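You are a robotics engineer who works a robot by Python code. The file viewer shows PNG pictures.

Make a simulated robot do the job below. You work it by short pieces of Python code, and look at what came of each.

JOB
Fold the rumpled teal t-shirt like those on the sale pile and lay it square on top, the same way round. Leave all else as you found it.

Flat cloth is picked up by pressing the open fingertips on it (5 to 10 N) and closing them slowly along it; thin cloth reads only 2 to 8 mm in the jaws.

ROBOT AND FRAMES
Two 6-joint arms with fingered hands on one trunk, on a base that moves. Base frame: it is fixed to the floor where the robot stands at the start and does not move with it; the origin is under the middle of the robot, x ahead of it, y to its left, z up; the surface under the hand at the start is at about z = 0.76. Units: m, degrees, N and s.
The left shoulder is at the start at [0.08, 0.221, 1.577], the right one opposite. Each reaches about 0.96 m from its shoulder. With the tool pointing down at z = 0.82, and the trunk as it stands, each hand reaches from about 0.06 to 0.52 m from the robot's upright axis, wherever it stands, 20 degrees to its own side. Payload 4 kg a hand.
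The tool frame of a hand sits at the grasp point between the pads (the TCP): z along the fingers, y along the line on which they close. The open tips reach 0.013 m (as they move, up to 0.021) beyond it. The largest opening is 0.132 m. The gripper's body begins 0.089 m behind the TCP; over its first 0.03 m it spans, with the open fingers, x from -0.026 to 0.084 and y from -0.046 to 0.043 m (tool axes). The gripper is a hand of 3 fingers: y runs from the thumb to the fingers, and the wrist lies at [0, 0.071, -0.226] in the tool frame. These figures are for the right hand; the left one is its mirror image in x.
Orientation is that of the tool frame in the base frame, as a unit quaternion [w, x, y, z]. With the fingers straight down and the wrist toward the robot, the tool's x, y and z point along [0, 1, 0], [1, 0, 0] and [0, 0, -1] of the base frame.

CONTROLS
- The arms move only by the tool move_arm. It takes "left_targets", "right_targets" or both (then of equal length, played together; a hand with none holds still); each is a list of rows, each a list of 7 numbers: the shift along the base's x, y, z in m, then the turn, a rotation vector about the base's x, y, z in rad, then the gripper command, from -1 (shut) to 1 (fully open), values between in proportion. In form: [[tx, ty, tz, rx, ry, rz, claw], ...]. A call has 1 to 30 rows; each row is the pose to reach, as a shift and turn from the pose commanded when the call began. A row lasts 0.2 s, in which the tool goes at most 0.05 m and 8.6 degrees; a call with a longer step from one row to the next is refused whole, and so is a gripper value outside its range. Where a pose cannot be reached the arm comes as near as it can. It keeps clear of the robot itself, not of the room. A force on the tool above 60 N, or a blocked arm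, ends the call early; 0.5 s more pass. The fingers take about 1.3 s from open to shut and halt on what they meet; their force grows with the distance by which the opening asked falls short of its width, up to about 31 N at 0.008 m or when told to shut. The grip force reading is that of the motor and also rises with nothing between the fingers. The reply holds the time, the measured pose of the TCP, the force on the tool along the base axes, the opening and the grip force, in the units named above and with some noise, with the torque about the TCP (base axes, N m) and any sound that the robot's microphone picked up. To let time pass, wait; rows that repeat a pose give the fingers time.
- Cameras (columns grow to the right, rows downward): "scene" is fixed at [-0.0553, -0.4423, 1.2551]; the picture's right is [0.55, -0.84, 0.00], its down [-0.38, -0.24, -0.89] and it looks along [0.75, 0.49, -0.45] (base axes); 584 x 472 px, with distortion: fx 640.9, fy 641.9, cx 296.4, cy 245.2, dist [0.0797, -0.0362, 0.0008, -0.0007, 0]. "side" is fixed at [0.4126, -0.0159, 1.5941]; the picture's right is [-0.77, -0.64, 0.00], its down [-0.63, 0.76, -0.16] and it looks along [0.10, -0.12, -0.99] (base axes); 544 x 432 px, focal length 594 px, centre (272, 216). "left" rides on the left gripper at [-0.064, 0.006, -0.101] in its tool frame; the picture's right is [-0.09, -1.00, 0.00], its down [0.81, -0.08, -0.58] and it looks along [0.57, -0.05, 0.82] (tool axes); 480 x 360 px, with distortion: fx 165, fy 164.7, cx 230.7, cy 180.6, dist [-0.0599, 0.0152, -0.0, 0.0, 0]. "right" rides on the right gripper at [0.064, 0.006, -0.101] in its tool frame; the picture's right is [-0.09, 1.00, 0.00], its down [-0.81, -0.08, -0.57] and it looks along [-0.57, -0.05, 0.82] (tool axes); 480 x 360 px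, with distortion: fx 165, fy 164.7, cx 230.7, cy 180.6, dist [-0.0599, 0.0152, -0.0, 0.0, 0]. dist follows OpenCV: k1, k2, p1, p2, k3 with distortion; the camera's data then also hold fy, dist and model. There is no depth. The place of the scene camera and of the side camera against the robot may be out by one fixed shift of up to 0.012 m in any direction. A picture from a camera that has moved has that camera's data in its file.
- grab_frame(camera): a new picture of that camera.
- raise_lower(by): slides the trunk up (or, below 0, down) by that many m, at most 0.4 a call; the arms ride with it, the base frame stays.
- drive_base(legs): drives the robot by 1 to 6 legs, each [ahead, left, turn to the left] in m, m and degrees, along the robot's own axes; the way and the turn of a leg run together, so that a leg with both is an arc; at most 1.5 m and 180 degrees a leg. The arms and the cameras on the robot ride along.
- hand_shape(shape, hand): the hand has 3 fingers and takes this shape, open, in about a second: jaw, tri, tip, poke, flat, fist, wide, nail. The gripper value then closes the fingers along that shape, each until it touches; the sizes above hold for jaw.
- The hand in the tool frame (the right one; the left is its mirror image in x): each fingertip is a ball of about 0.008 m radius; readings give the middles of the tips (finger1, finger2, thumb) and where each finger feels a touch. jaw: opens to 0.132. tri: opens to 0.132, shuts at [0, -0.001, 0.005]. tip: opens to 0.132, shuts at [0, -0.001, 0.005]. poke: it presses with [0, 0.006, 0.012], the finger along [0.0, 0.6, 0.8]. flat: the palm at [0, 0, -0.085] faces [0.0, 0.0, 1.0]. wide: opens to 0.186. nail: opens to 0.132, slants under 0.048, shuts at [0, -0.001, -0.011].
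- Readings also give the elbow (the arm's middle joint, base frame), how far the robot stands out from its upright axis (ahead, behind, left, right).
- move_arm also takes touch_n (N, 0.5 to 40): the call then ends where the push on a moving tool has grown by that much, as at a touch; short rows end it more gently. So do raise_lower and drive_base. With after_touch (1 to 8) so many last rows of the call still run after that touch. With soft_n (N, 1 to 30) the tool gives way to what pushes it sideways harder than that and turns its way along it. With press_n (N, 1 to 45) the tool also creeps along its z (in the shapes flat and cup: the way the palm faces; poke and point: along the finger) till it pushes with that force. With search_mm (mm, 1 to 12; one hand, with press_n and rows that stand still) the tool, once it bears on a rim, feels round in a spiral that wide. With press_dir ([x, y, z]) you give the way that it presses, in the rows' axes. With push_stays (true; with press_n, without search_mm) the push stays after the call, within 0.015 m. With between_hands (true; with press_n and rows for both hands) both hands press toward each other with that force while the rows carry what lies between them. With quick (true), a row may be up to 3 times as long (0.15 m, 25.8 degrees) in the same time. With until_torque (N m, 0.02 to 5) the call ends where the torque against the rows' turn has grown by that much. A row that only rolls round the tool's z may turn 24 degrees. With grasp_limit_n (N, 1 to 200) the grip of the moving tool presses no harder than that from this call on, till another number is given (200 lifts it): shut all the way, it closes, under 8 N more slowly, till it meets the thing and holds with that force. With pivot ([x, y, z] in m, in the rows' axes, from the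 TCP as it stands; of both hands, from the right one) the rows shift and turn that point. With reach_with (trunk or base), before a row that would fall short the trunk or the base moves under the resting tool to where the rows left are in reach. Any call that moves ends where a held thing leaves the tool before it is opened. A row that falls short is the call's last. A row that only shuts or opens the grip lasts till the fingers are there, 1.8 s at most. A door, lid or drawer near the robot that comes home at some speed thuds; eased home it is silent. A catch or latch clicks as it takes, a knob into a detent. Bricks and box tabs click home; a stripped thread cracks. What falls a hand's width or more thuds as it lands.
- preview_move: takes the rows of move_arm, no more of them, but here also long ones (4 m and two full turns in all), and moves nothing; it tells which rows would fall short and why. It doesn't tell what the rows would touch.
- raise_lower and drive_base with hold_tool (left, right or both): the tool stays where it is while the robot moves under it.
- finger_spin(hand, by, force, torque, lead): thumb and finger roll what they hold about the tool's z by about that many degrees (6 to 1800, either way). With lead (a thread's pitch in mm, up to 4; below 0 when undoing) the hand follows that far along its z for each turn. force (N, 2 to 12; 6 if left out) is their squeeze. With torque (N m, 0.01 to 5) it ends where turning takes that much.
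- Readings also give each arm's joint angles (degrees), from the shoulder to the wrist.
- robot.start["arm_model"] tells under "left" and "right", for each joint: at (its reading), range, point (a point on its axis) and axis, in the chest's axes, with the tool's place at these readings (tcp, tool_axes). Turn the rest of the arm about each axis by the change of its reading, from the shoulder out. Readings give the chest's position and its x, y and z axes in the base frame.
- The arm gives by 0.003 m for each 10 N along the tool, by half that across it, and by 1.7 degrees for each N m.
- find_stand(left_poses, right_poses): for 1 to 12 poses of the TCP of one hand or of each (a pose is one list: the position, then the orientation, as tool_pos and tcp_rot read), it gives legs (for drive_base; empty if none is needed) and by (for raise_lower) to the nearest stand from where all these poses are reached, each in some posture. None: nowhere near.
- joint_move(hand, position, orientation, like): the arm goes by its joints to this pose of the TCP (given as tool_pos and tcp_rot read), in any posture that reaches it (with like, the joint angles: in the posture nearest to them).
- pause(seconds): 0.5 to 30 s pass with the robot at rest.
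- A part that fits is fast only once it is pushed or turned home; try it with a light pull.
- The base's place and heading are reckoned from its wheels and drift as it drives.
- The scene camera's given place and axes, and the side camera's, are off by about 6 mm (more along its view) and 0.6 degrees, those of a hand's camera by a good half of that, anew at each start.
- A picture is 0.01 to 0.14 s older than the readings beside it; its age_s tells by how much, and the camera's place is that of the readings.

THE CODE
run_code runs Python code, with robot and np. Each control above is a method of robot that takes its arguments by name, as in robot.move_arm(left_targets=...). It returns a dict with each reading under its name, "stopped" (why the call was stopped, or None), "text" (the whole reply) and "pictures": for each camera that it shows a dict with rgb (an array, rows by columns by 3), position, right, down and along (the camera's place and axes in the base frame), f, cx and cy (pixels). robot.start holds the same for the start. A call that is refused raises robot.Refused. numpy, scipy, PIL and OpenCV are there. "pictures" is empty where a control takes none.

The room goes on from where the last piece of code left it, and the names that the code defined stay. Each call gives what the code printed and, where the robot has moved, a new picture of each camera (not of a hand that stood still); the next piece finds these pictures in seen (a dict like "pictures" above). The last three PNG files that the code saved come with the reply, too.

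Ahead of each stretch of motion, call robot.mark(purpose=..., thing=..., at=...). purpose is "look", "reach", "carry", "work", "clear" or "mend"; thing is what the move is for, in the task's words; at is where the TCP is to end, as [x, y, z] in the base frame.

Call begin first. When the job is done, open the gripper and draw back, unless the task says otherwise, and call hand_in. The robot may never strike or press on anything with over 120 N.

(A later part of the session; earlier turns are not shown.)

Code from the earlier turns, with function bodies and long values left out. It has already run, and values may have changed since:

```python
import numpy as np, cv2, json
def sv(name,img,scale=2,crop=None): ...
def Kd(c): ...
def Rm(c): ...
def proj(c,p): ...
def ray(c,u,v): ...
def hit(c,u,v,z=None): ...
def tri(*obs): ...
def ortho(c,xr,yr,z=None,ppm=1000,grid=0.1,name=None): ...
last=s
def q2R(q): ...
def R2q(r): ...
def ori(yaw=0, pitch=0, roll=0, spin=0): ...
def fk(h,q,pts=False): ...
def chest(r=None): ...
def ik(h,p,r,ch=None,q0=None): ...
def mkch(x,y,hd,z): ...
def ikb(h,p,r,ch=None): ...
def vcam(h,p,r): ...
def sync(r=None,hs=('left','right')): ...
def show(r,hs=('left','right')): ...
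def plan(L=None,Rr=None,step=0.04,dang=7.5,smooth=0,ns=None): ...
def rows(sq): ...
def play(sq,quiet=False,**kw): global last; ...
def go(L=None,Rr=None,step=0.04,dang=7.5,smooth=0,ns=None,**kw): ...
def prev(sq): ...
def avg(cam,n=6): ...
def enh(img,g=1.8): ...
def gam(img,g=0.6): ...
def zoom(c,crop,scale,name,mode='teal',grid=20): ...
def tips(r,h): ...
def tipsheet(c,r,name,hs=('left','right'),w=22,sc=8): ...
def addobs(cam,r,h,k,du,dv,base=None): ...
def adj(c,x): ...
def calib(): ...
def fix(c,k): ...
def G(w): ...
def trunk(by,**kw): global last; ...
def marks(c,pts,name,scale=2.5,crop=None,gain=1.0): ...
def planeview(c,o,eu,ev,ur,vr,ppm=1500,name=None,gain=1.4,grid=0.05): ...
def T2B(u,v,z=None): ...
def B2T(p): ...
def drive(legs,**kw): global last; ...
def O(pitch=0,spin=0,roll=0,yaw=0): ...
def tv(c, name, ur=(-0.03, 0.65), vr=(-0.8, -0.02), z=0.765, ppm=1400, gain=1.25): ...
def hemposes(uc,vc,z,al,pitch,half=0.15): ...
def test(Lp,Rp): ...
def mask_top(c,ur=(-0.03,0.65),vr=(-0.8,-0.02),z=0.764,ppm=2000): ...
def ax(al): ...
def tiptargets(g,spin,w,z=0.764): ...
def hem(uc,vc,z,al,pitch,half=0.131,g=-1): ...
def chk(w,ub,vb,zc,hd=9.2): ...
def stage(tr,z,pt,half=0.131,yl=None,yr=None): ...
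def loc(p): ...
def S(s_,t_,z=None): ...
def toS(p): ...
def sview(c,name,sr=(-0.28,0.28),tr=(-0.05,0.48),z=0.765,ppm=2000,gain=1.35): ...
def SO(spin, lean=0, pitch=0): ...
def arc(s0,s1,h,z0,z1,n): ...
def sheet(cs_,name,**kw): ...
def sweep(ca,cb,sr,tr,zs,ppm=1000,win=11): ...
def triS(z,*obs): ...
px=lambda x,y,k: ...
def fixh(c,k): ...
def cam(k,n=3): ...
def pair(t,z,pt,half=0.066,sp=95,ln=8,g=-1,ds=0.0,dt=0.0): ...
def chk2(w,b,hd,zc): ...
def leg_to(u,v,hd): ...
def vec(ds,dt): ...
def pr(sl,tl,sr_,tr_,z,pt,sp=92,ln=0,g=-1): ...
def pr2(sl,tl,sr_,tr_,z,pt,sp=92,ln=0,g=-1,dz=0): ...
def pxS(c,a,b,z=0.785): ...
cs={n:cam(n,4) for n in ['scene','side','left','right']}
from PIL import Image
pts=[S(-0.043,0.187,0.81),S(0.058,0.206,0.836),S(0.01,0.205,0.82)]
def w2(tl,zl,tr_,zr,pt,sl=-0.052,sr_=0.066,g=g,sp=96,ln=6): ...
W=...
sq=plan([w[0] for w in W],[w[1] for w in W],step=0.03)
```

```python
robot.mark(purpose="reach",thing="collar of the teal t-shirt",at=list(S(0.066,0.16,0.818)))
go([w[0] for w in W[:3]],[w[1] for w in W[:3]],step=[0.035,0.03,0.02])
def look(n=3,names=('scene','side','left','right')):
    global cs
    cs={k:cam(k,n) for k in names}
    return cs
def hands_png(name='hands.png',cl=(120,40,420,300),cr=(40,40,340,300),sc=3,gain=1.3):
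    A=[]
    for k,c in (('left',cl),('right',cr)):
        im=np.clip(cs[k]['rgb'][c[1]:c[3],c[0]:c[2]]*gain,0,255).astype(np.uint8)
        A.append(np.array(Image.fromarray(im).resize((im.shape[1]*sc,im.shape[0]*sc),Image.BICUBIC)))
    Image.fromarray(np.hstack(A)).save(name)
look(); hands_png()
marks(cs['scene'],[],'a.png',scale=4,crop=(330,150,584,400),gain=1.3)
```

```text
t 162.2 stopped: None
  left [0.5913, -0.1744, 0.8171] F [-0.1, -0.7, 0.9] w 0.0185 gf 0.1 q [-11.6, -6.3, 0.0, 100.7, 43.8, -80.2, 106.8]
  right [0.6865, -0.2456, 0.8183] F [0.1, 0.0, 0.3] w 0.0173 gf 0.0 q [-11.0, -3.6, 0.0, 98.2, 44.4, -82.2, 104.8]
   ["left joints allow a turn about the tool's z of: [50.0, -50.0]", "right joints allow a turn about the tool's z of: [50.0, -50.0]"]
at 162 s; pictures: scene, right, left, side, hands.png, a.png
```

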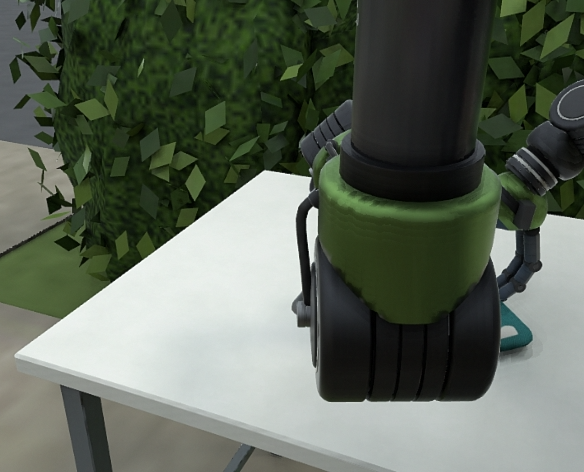

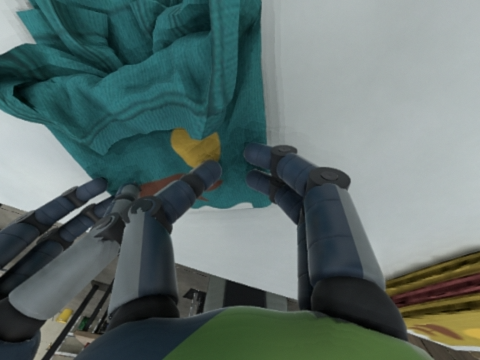

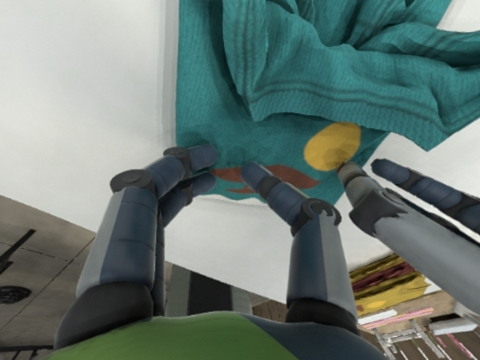

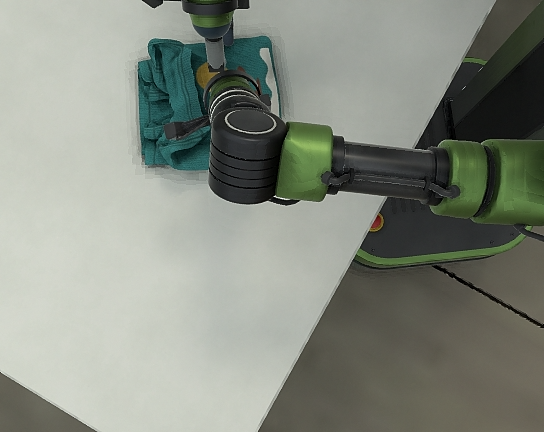

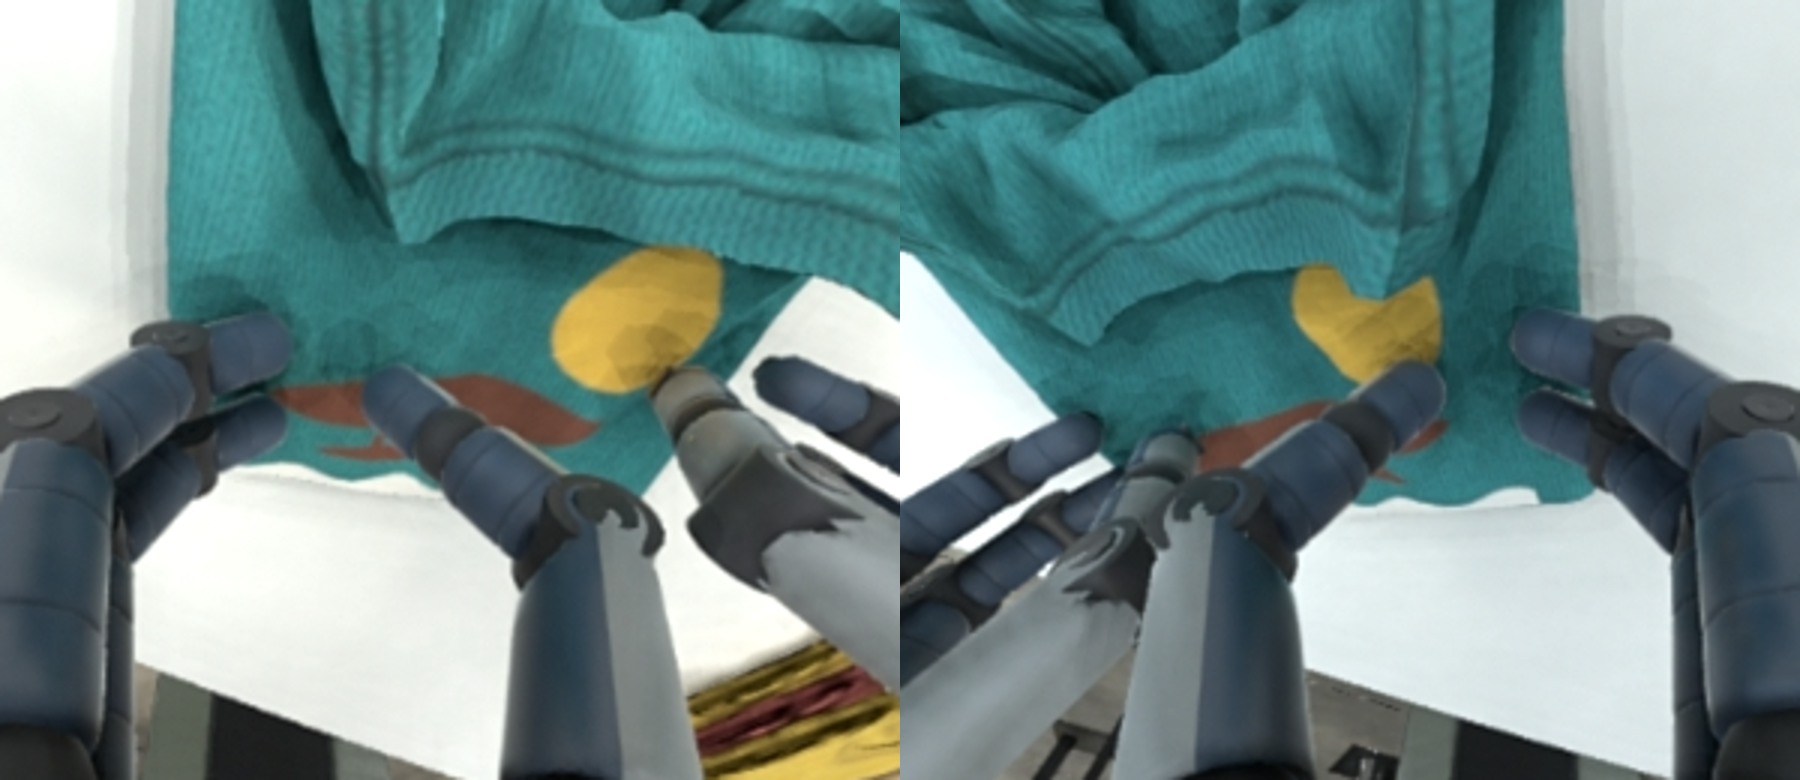

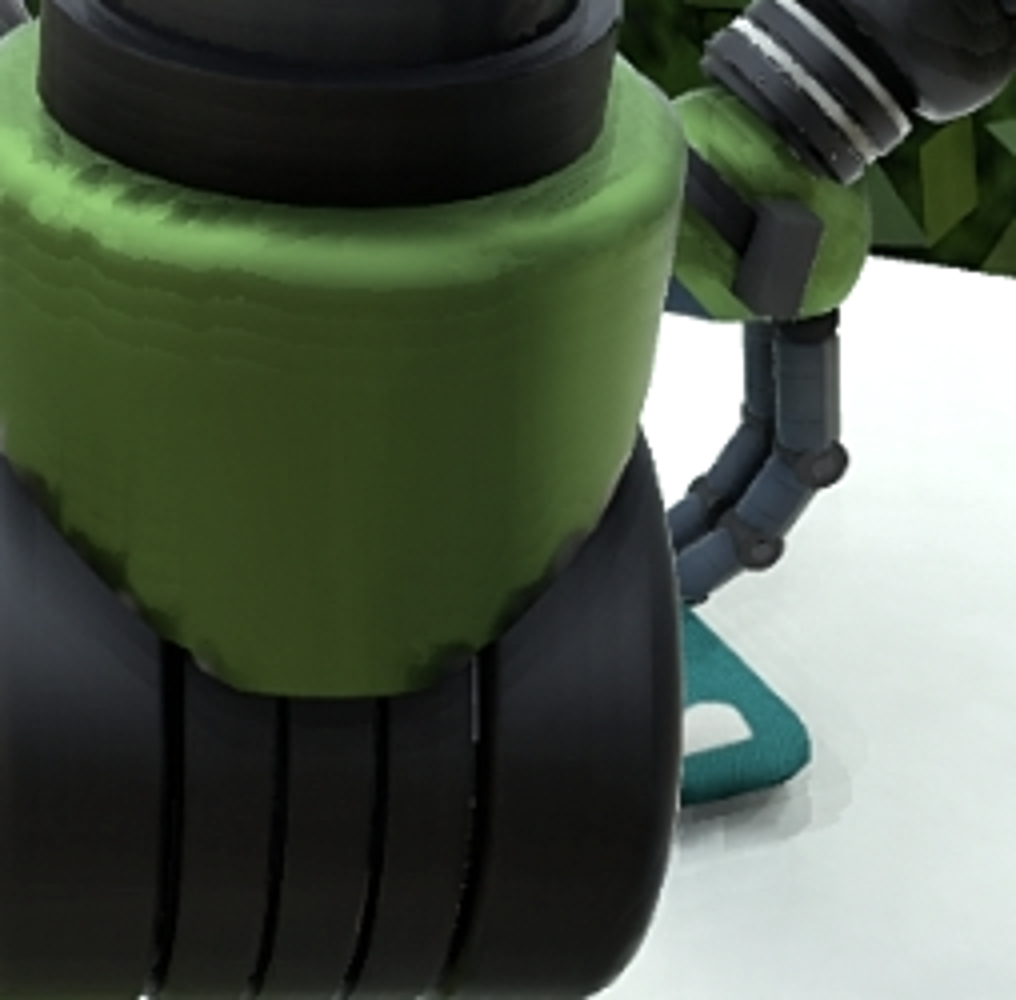

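```python
robot.mark(purpose="work",thing="collar of the teal t-shirt",at=list(S(0.066,0.33,0.815)))
W2=[w2(0.185,0.813,0.20,0.822,0),w2(0.215,0.820,0.225,0.829,1),w2(0.245,0.828,0.252,0.836,2)]
go([w[0] for w in W2],[w[1] for w in W2],step=0.02)
look(); hands_png()
marks(cs['side'],[],'a.png',scale=5,crop=(100,10,320,200),gain=1.5)
```

```text
t 164.1 stopped: None
  left [0.656, -0.1017, 0.8291] F [0.0, -0.1, 0.2] w 0.0185 gf 0.0 q [-8.9, 7.1, 0.0, 87.8, 44.1, -81.1, 103.8]
  right [0.7494, -0.1768, 0.8377] F [-0.4, -0.2, -0.3] w 0.0173 gf 0.0 q [-9.2, 9.2, 0.0, 86.6, 44.3, -83.0, 102.8]
   ["left joints allow a turn about the tool's z of: [60.0, -60.0]", "right joints allow a turn about the tool's z of: [60.0, -60.0]"]
at 165 s; pictures: scene, right, left, side, hands.png, a.png
```

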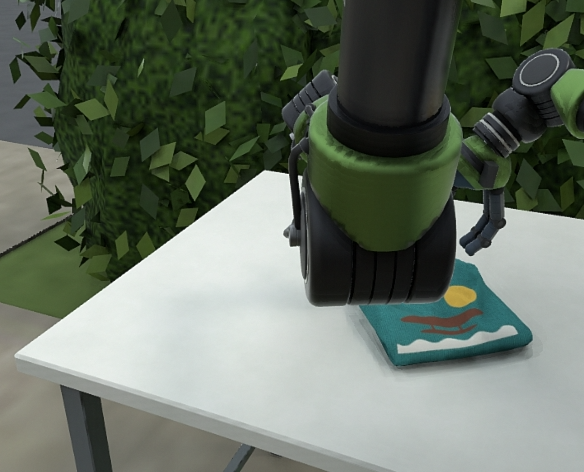

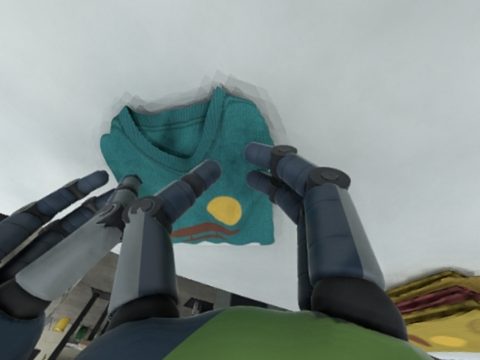

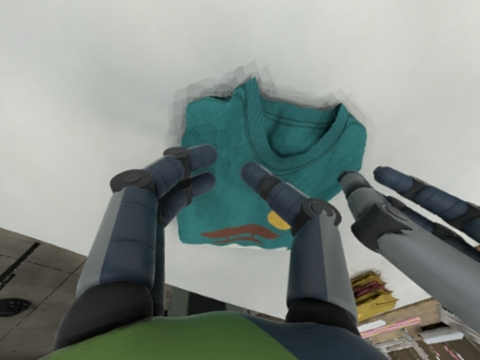

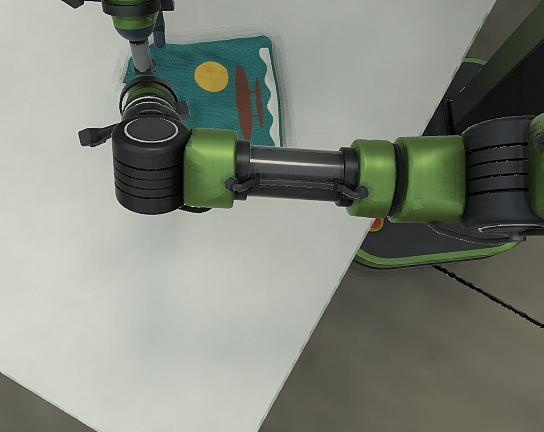

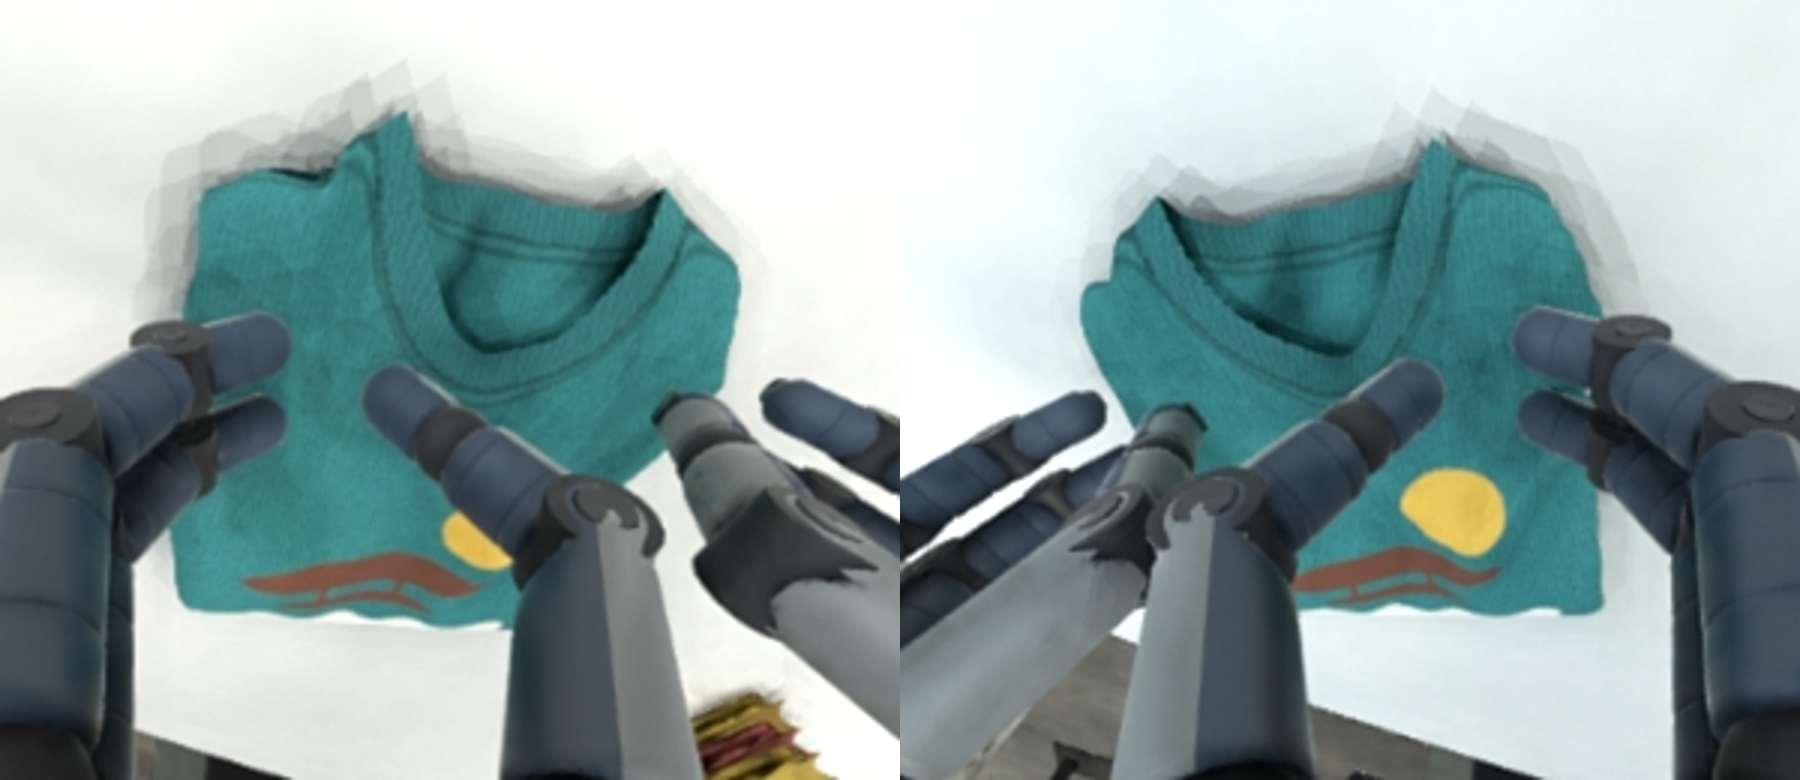

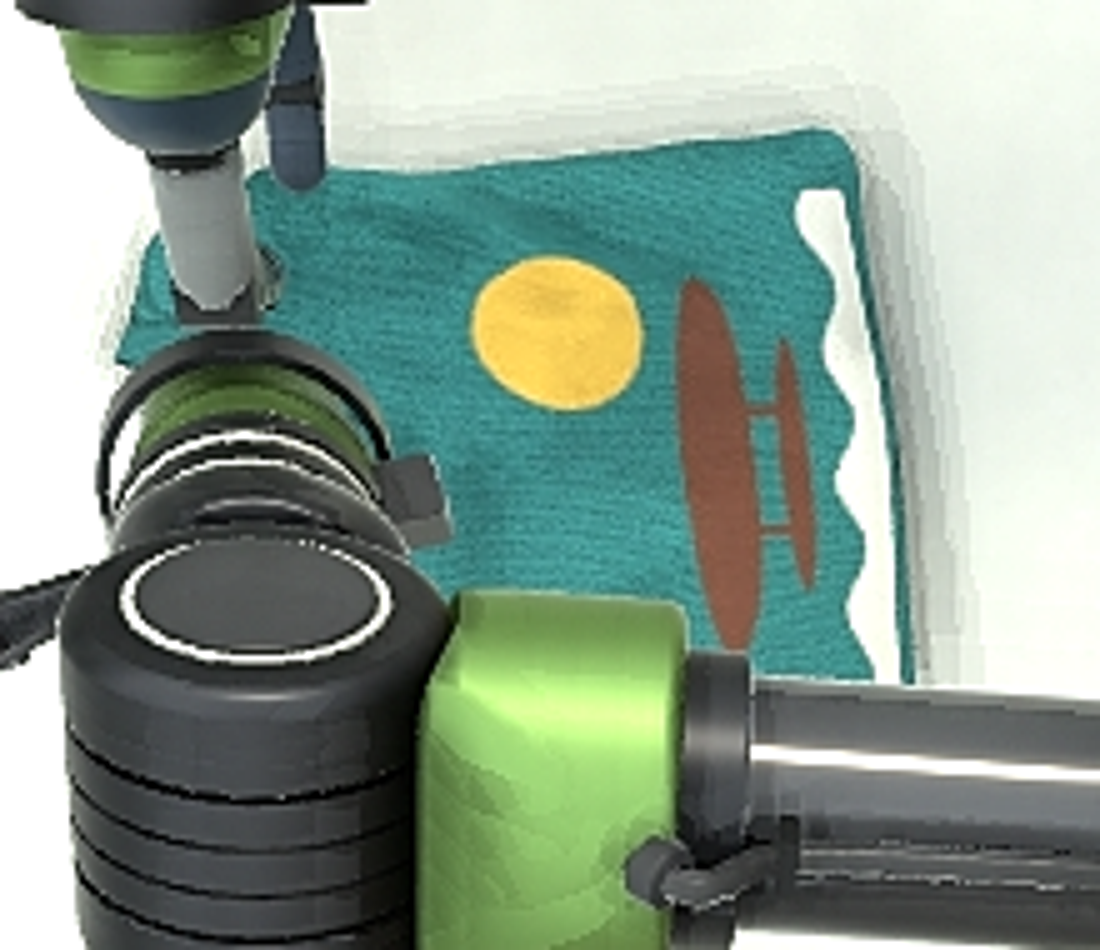

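```python
def hp(k,x,y): # pixel in hands.png -> raw
    if k=='left': return (cs[k],120+(x+.5)/3-.5,40+(y+.5)/3-.5)
    return (cs[k],40+(x-900+.5)/3-.5,40+(y+.5)/3-.5)
for nm,a,b in [('neckL',(408,111),(1160,197)),('neckR',(667,188),(1434,140)),('frontneck',(487,354),(1344,356)),('backband',(545,198),(1310,208))]:
    p,e=tri(hp('left',*a),hp('right',*b)); print(nm,np.round(toS(p),3),p[2],e)
sheet([cs['left'],cs['right']],'a.png',sr=(-0.14,0.14),tr=(0.04,0.38),z=0.78,ppm=3000,gain=1.4)
sheet([cs['side'],cs['scene']],'b.png',sr=(-0.14,0.14),tr=(0.04,0.38),z=0.78,ppm=3000,gain=1.4)
```

```text
neckL [-0.037  0.309] 0.7802 [0.0002, 0.0002]
neckR [0.054 0.306] 0.7727 [0.0003, 0.0003]
frontneck [0.008 0.245] 0.785 [0.0006, 0.0006]
backband [0.011 0.295] 0.7781 [0.0002, 0.0002]
at 165 s; pictures: a.png, b.png
```

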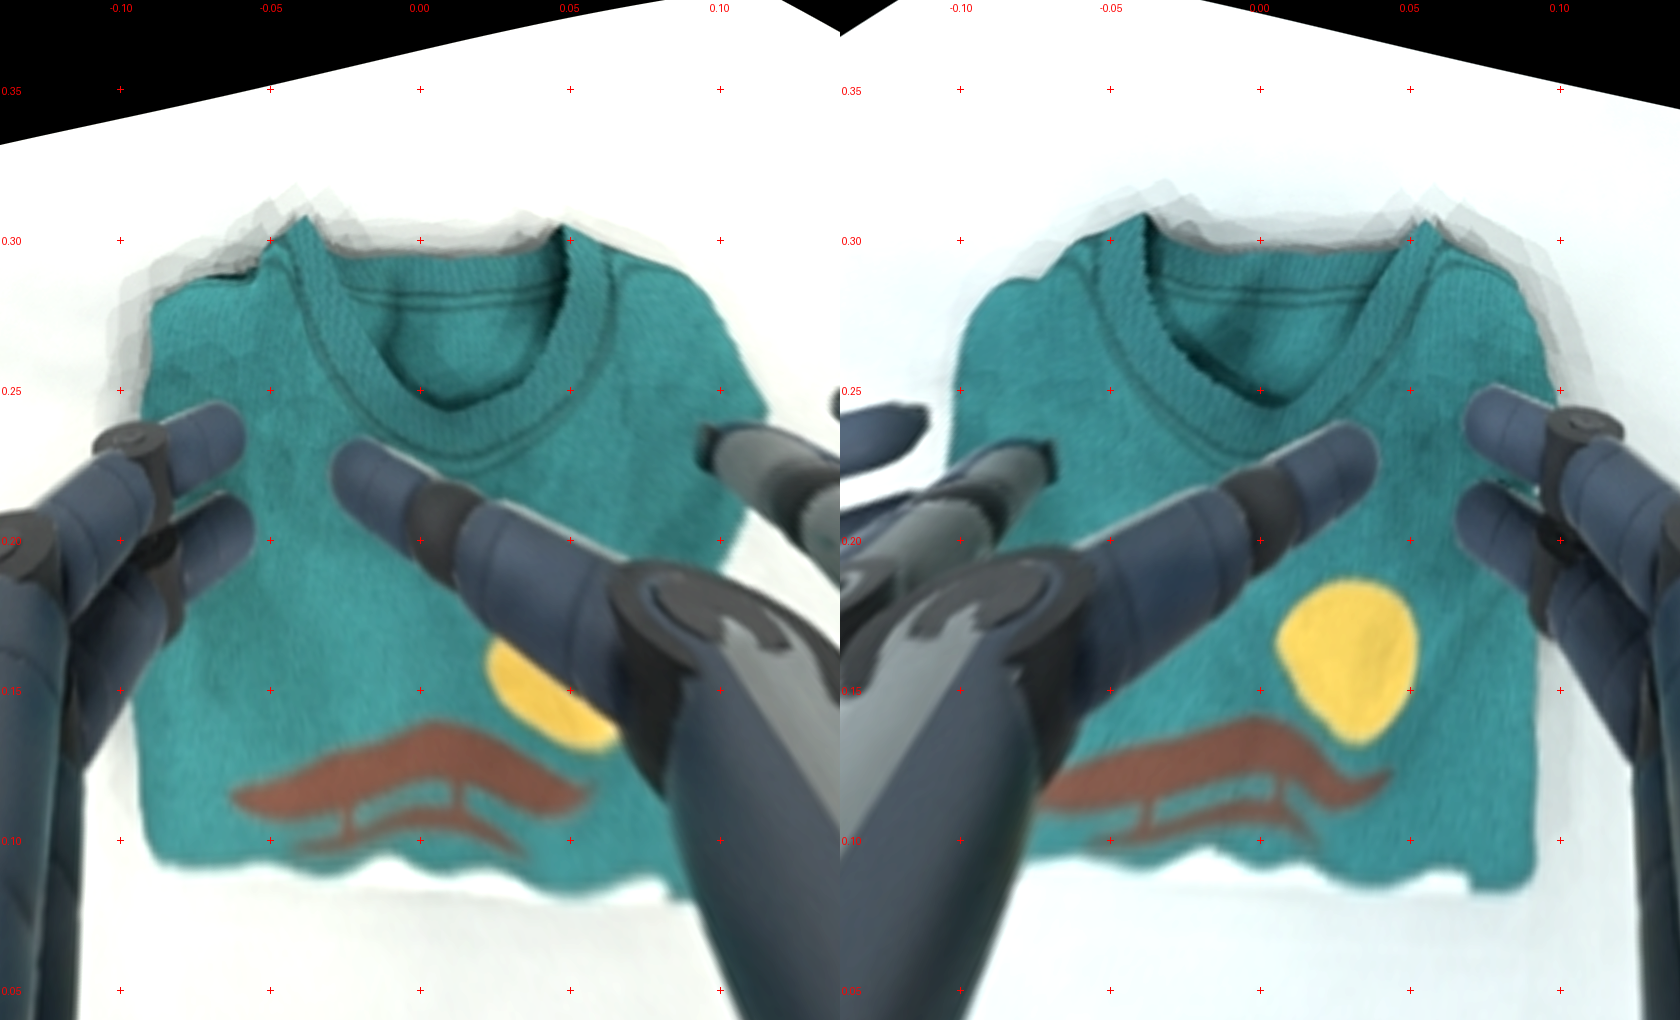

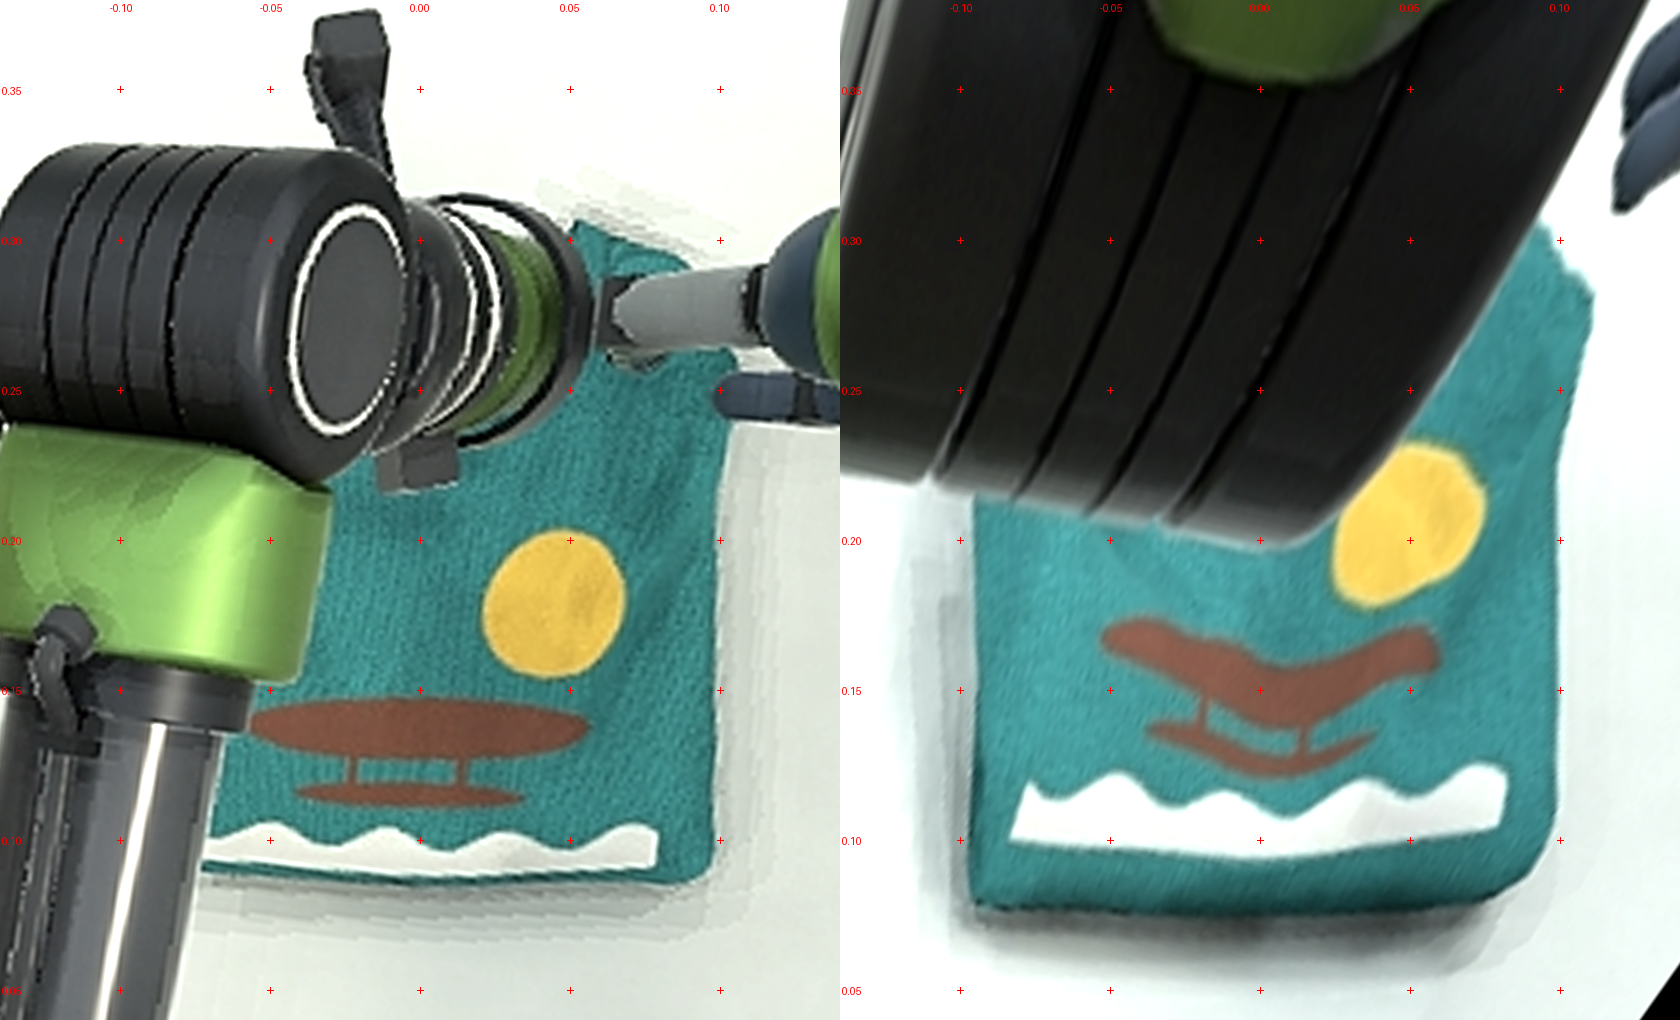

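```python
g=G(0.049)
def wp(sl,sr_,t,z,pt=4,g=g,sp=92,ln=6,dz=0,dt=0):
    return (S(sl,t-dt,z-dz),SO(sp,-ln,pt),g),(S(sr_,t+dt,z+dz),SO(-sp,ln,pt),g)
W=[wp(-0.073,0.084,0.259,0.822,dz=0.003),wp(-0.073,0.084,0.259,0.783)]
sq=plan([w[0] for w in W],[w[1] for w in W],step=[0.01,0.015],ns=[3,3])
prev(sq)
robot.mark(purpose="reach",thing="folded teal t-shirt",at=list(S(0.084,0.259,0.783)))
play(sq)
look(); hands_png(cl=(90,40,390,300),cr=(70,40,370,300))
for h in ('left','right'): print(h,[ (np.round(toS(p),3).tolist(),round(p[2],3)) for p in tips(last,h)])
```

```text
6 rows; every row is in reach
left fingertips at the last pose, as now bent (base frame): [[0.648, -0.059, 0.778], [0.632, -0.077, 0.776], [0.666, -0.091, 0.782]]
right fingertips at the last pose, as now bent (base frame): [[0.787, -0.187, 0.778], [0.771, -0.205, 0.776], [0.755, -0.172, 0.782]]
t 166.3 stopped: None
  left [0.6519, -0.0787, 0.7837] F [-0.7, -0.2, 1.4] w 0.0489 gf 0.0 q [-6.2, 9.0, 0.0, 77.8, 45.8, -78.2, 91.4]
  right [0.767, -0.186, 0.7829] F [0.3, -0.1, 1.7] w 0.048 gf 0.0 q [-6.5, 10.3, 0.0, 76.0, 46.3, -79.2, 89.4]
   ["left joints allow a turn about the tool's z of: [80.0, -60.0]", "right joints allow a turn about the tool's z of: [70.0, -90.0]"]
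left [([-0.106, 0.269], np.float64(0.776)), ([-0.104, 0.244], np.float64(0.774)), ([-0.04, 0.259], np.float64(0.783))]
right [([0.115, 0.268], np.float64(0.776)), ([0.116, 0.244], np.float64(0.773)), ([0.05, 0.257], np.float64(0.783))]
at 166 s; pictures: scene, right, left, side, hands.png
```

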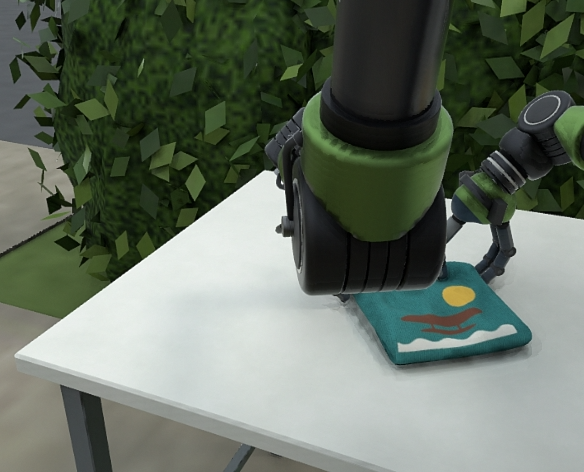

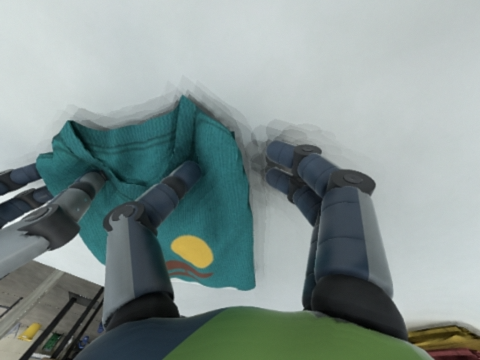

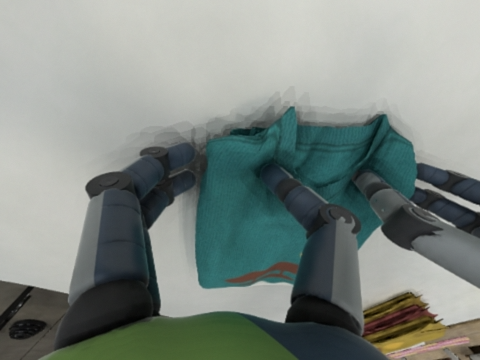

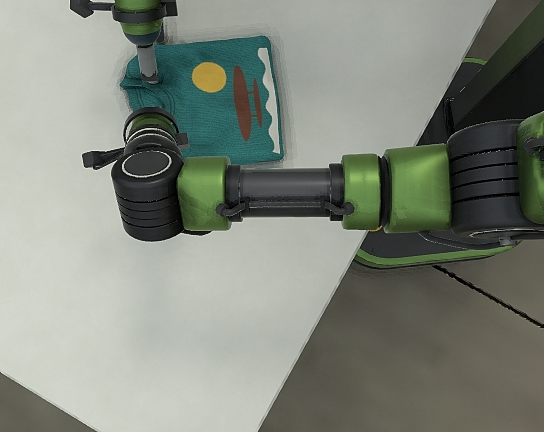

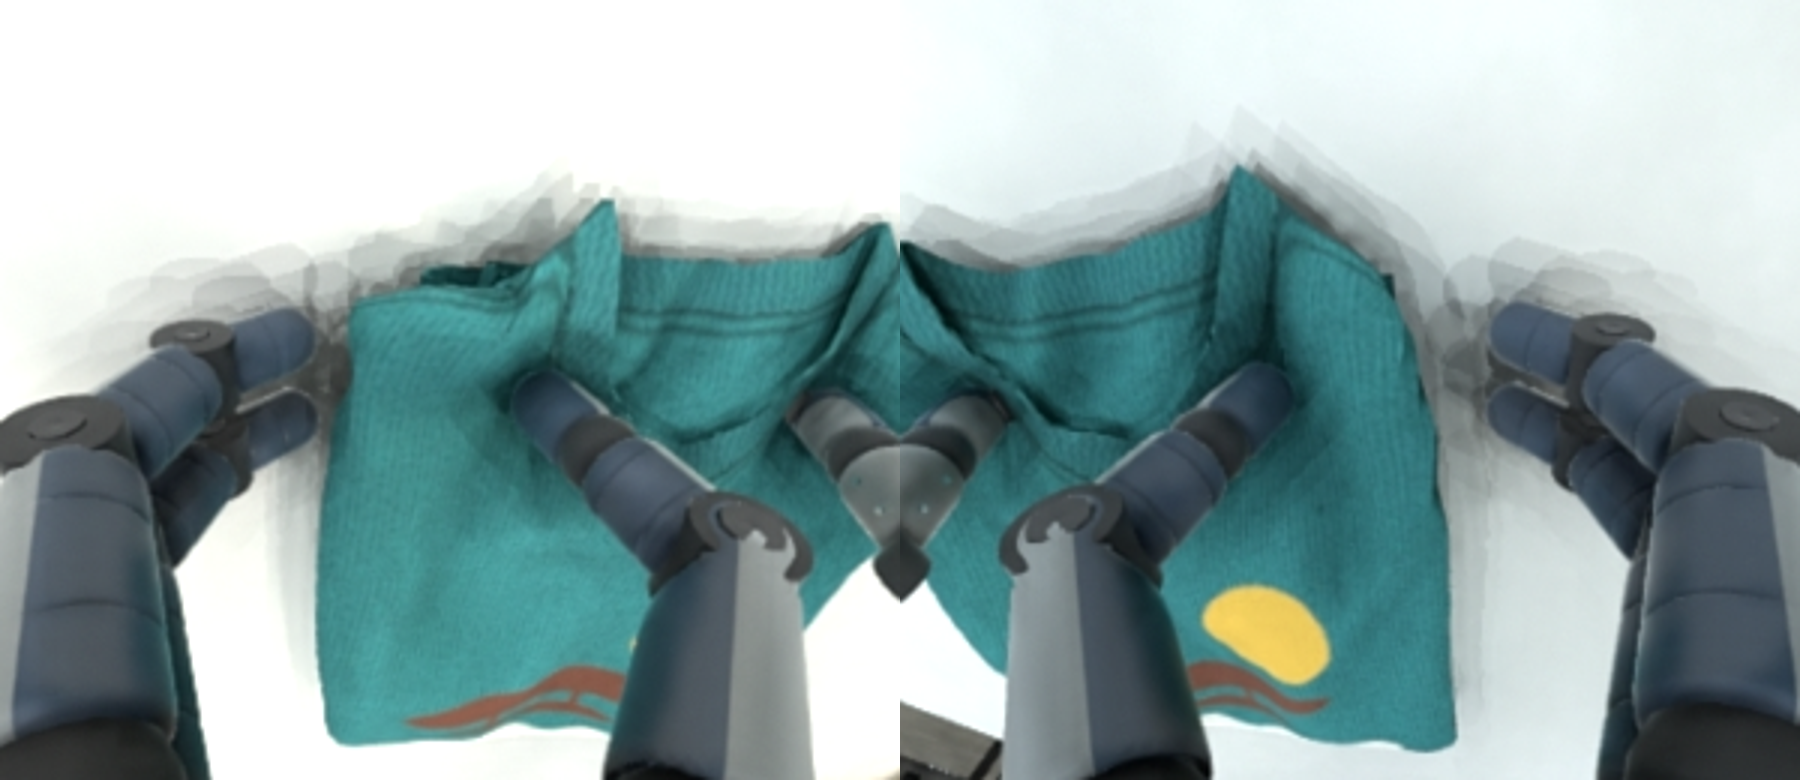

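```python
robot.mark(purpose="reach",thing="folded teal t-shirt",at=list(S(0.083,0.259,0.778)))
W=[wp(-0.073,0.083,0.260,0.782,ln=9.5,pt=2)]
sq=plan([w[0] for w in W]+[None],[w[1] for w in W]+[None],ns=[1,1])
prev(sq)
r=play(sq,press_n=7,press_dir=[0,0,-1],push_stays=True)
print(r['text'])
for h in ('left','right'): print(h,[ (np.round(toS(p),3).tolist(),round(float(p[2]),4)) for p in tips(last,h)])
look(2); hands_png(cl=(90,40,390,300),cr=(70,40,370,300))
```

```text
2 rows; every row is in reach
left fingertips at the last pose, as now bent (base frame): [[0.637, -0.048, 0.773], [0.622, -0.067, 0.772], [0.678, -0.1, 0.784]]
right fingertips at the last pose, as now bent (base frame): [[0.798, -0.197, 0.773], [0.781, -0.214, 0.772], [0.743, -0.16, 0.784]]
  [left off by 0.0030]
  [right off by 0.0037]
t 167.1 stopped: None
  left [0.6528, -0.0767, 0.7792] F [0.4, 0.8, 2.2] w 0.0496 gf 0.0 q [-4.3, 10.8, 0.0, 73.7, 49.6, -79.8, 89.1]
  right [0.7698, -0.185, 0.7794] F [0.8, -0.1, 6.0] w 0.0487 gf 0.0 q [-4.9, 12.0, 0.0, 72.0, 49.8, -80.4, 88.0]
   ["left joints allow a turn about the tool's z of: [90.0, -70.0]", "right joints allow a turn about the tool's z of: [70.0, -280.0]"]
time: 167.1
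left_tool_pos: [0.6528, -0.0767, 0.7792]
left_tcp_rot: [0.047, -0.412, 0.907, -0.068]
left_force: [0.4, 0.8, 2.2]
left_still pressing with: 7
left_moment: [0.04, 0.08, -0.04]
left_grip_width: 0.0496
left_finger_force: 0.0
left_shape: jaw
left_fingertips: [[-0.0123, 0.033, 0.0051], [0.0127, 0.0322, 0.0054], [-0.0002, -0.0336, 0.0036]]
left_touch: [-, [0.015, 0.0324, 0.0137], -]
left_joint angles: [-4.3, 10.8, 0.0, 73.7, 49.6, -79.8, 89.1]
left_elbow: [0.3165, -0.2413, 1.0626]
right_tool_pos: [0.7698, -0.185, 0.7794]
right_tcp_rot: [-0.082, 0.92, 0.383, -0.017]
right_force: [0.8, -0.1, 6.0]
right_still pressing with: 7
right_moment: [-0.16, -0.04, 0.03]
right_grip_width: 0.0487
right_finger_force: 0.0
right_shape: jaw
right_fingertips: [[0.012, 0.0315, 0.0047], [-0.0124, 0.0326, 0.0054], [-0.0009, -0.0345, 0.0034]]
right_touch: [[0.0066, 0.0313, 0.0155], [-0.0159, 0.0317, 0.0142], -]
right_joint angles: [-4.9, 12.0, 0.0, 72.0, 49.8, -80.4, 88.0]
right_elbow: [0.6274, -0.5266, 1.0627]
left joints allow a turn about the tool's z of: [90.0, -70.0]
right joints allow a turn about the tool's z of: [70.0, -280.0]
trunk travel left (down, up): [-0.675, 0.165]
robot x, y, heading: [0.3427, -0.5239, 46.1]
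stands out: [0.625, 0.29, 0.298, 0.298]
chest position: [0.3415, -0.52, 1.4223]
chest axes: [[0.6928, 0.7211, -0.0015], [-0.7211, 0.6928, 0.0], [0.0011, 0.0011, 1.0]]
left [([-0.106, 0.271], 0.7692), ([-0.104, 0.246], 0.7683), ([-0.04, 0.261], 0.7811)]
right [([0.116, 0.27], 0.77), ([0.116, 0.246], 0.7683), ([0.051, 0.26], 0.7817)]
at 167 s; pictures: scene, right, left, side, hands.png
```

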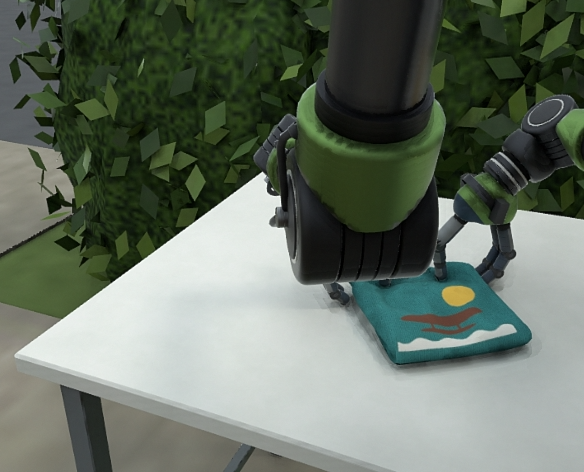

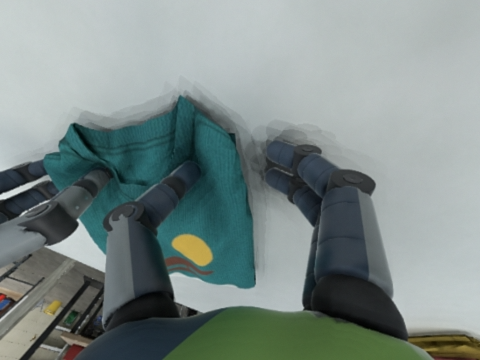

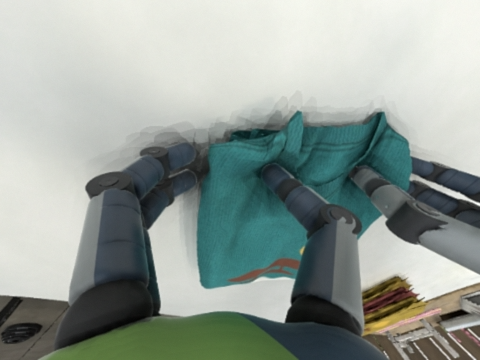

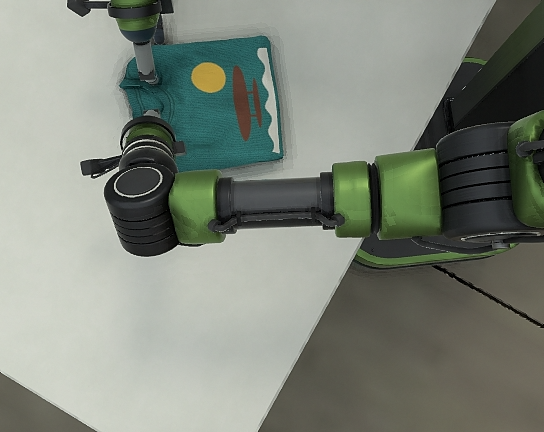

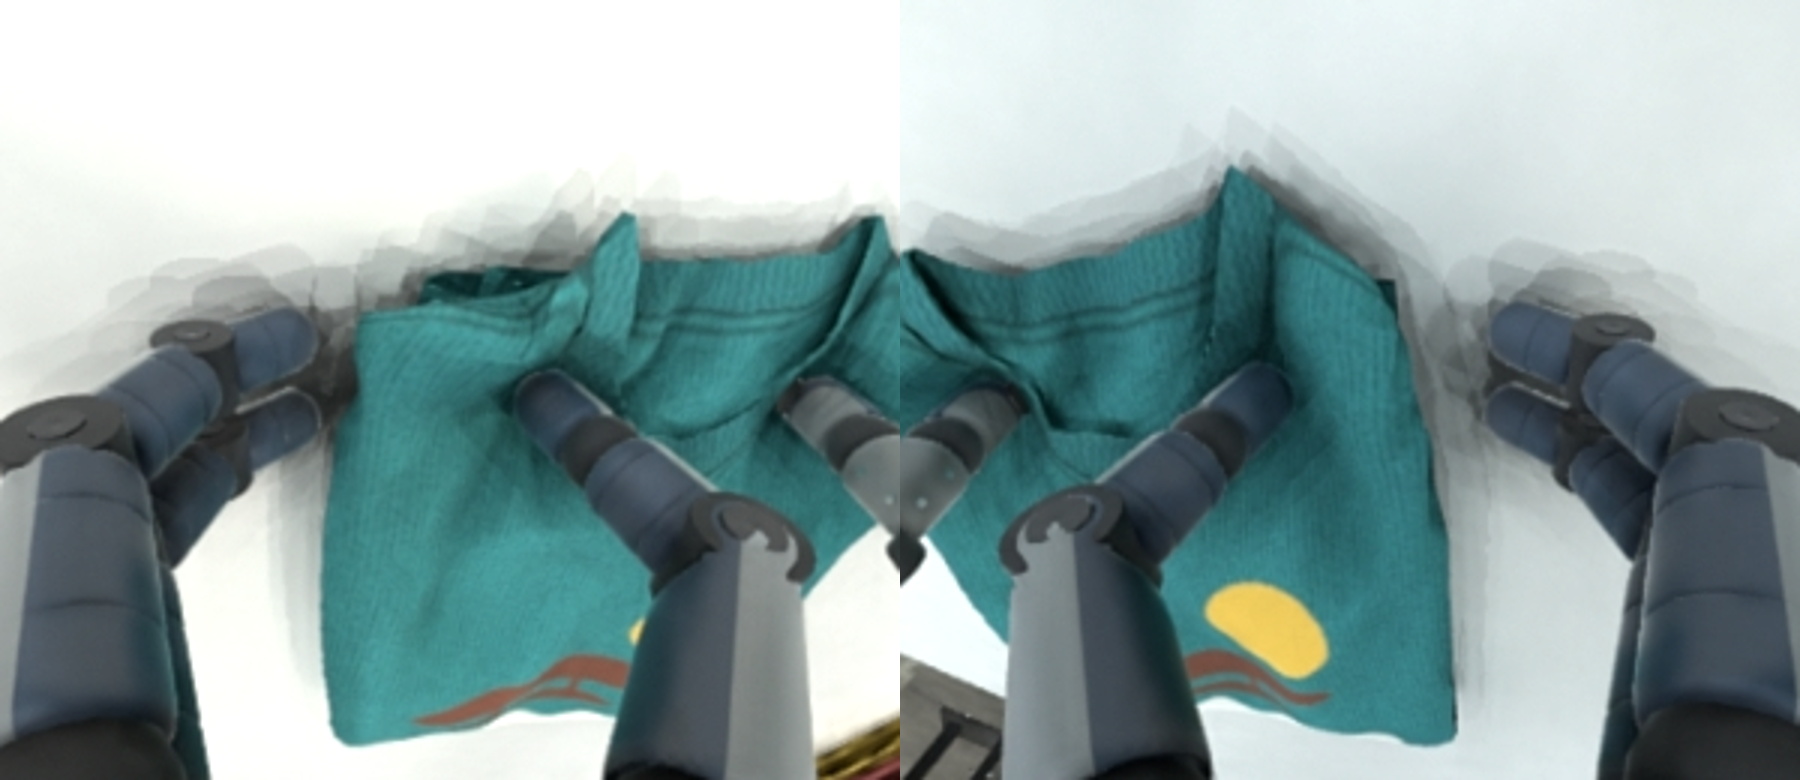

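```python
W=[wp(-0.073,0.083,0.260,0.7793,ln=9.5,pt=2),
   wp(-0.069,0.080,0.260,0.7785,ln=10,pt=2,g=G(0.040)),
   wp(-0.0645,0.0755,0.260,0.7778,ln=10.5,pt=2,g=G(0.030)),
   wp(-0.0605,0.0715,0.260,0.7770,ln=11.5,pt=2,g=G(0.020)),
   wp(-0.058,0.069,0.260,0.7765,ln=12.5,pt=2,g=G(0.010)),
   wp(-0.058,0.069,0.260,0.7765,ln=12.5,pt=2,g=-1),
   wp(-0.058,0.069,0.260,0.7765,ln=12.5,pt=2,g=-1)]
sq=plan([w[0] for w in W],[w[1] for w in W],ns=[1,2,2,2,2,1,2])
prev(sq)
r=play(sq,press_n=7,press_dir=[0,0,-1])
print([l for l in r['text'].split('\n') if 'touch' in l])
for h in ('left','right'): print(h,[ (np.round(toS(p),3).tolist(),round(float(p[2]),4)) for p in tips(last,h)])
look(2); hands_png(cl=(90,40,390,300),cr=(70,40,370,300))
marks(cs['scene'],[],'a.png',scale=4,crop=(310,180,584,400),gain=1.3)
```

```text
12 rows; every row is in reach
left fingertips at the last pose, as now bent (base frame): [[0.649, -0.059, 0.762], [0.635, -0.078, 0.762], [0.691, -0.111, 0.778]]
right fingertips at the last pose, as now bent (base frame): [[0.787, -0.185, 0.762], [0.77, -0.202, 0.761], [0.732, -0.149, 0.777]]
  [left off by 0.0021]
  [right off by 0.0033]
t 169.9 stopped: None
  left [0.6651, -0.0881, 0.7747] F [-0.2, 0.2, 7.3] w 0.0143 gf 30.7 q [-4.8, 11.4, 0.0, 70.8, 53.4, -77.7, 87.3]
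  right [0.7577, -0.1716, 0.7736] F [0.8, -0.5, 8.0] w 0.0142 gf 30.7 q [-5.6, 13.0, 0.0, 68.8, 53.3, -78.9, 85.9]
   ["left joints allow a turn about the tool's z of: [280.0, -70.0]", "right joints allow a turn about the tool's z of: [70.0, -270.0]"]
[]
left [([-0.064, 0.272], 0.7717), ([-0.064, 0.247], 0.7712), ([-0.047, 0.26], 0.7759)]
right [([0.076, 0.273], 0.77), ([0.076, 0.249], 0.7697), ([0.061, 0.261], 0.7757)]
at 170 s; pictures: scene, right, left, side, hands.png, a.png
```

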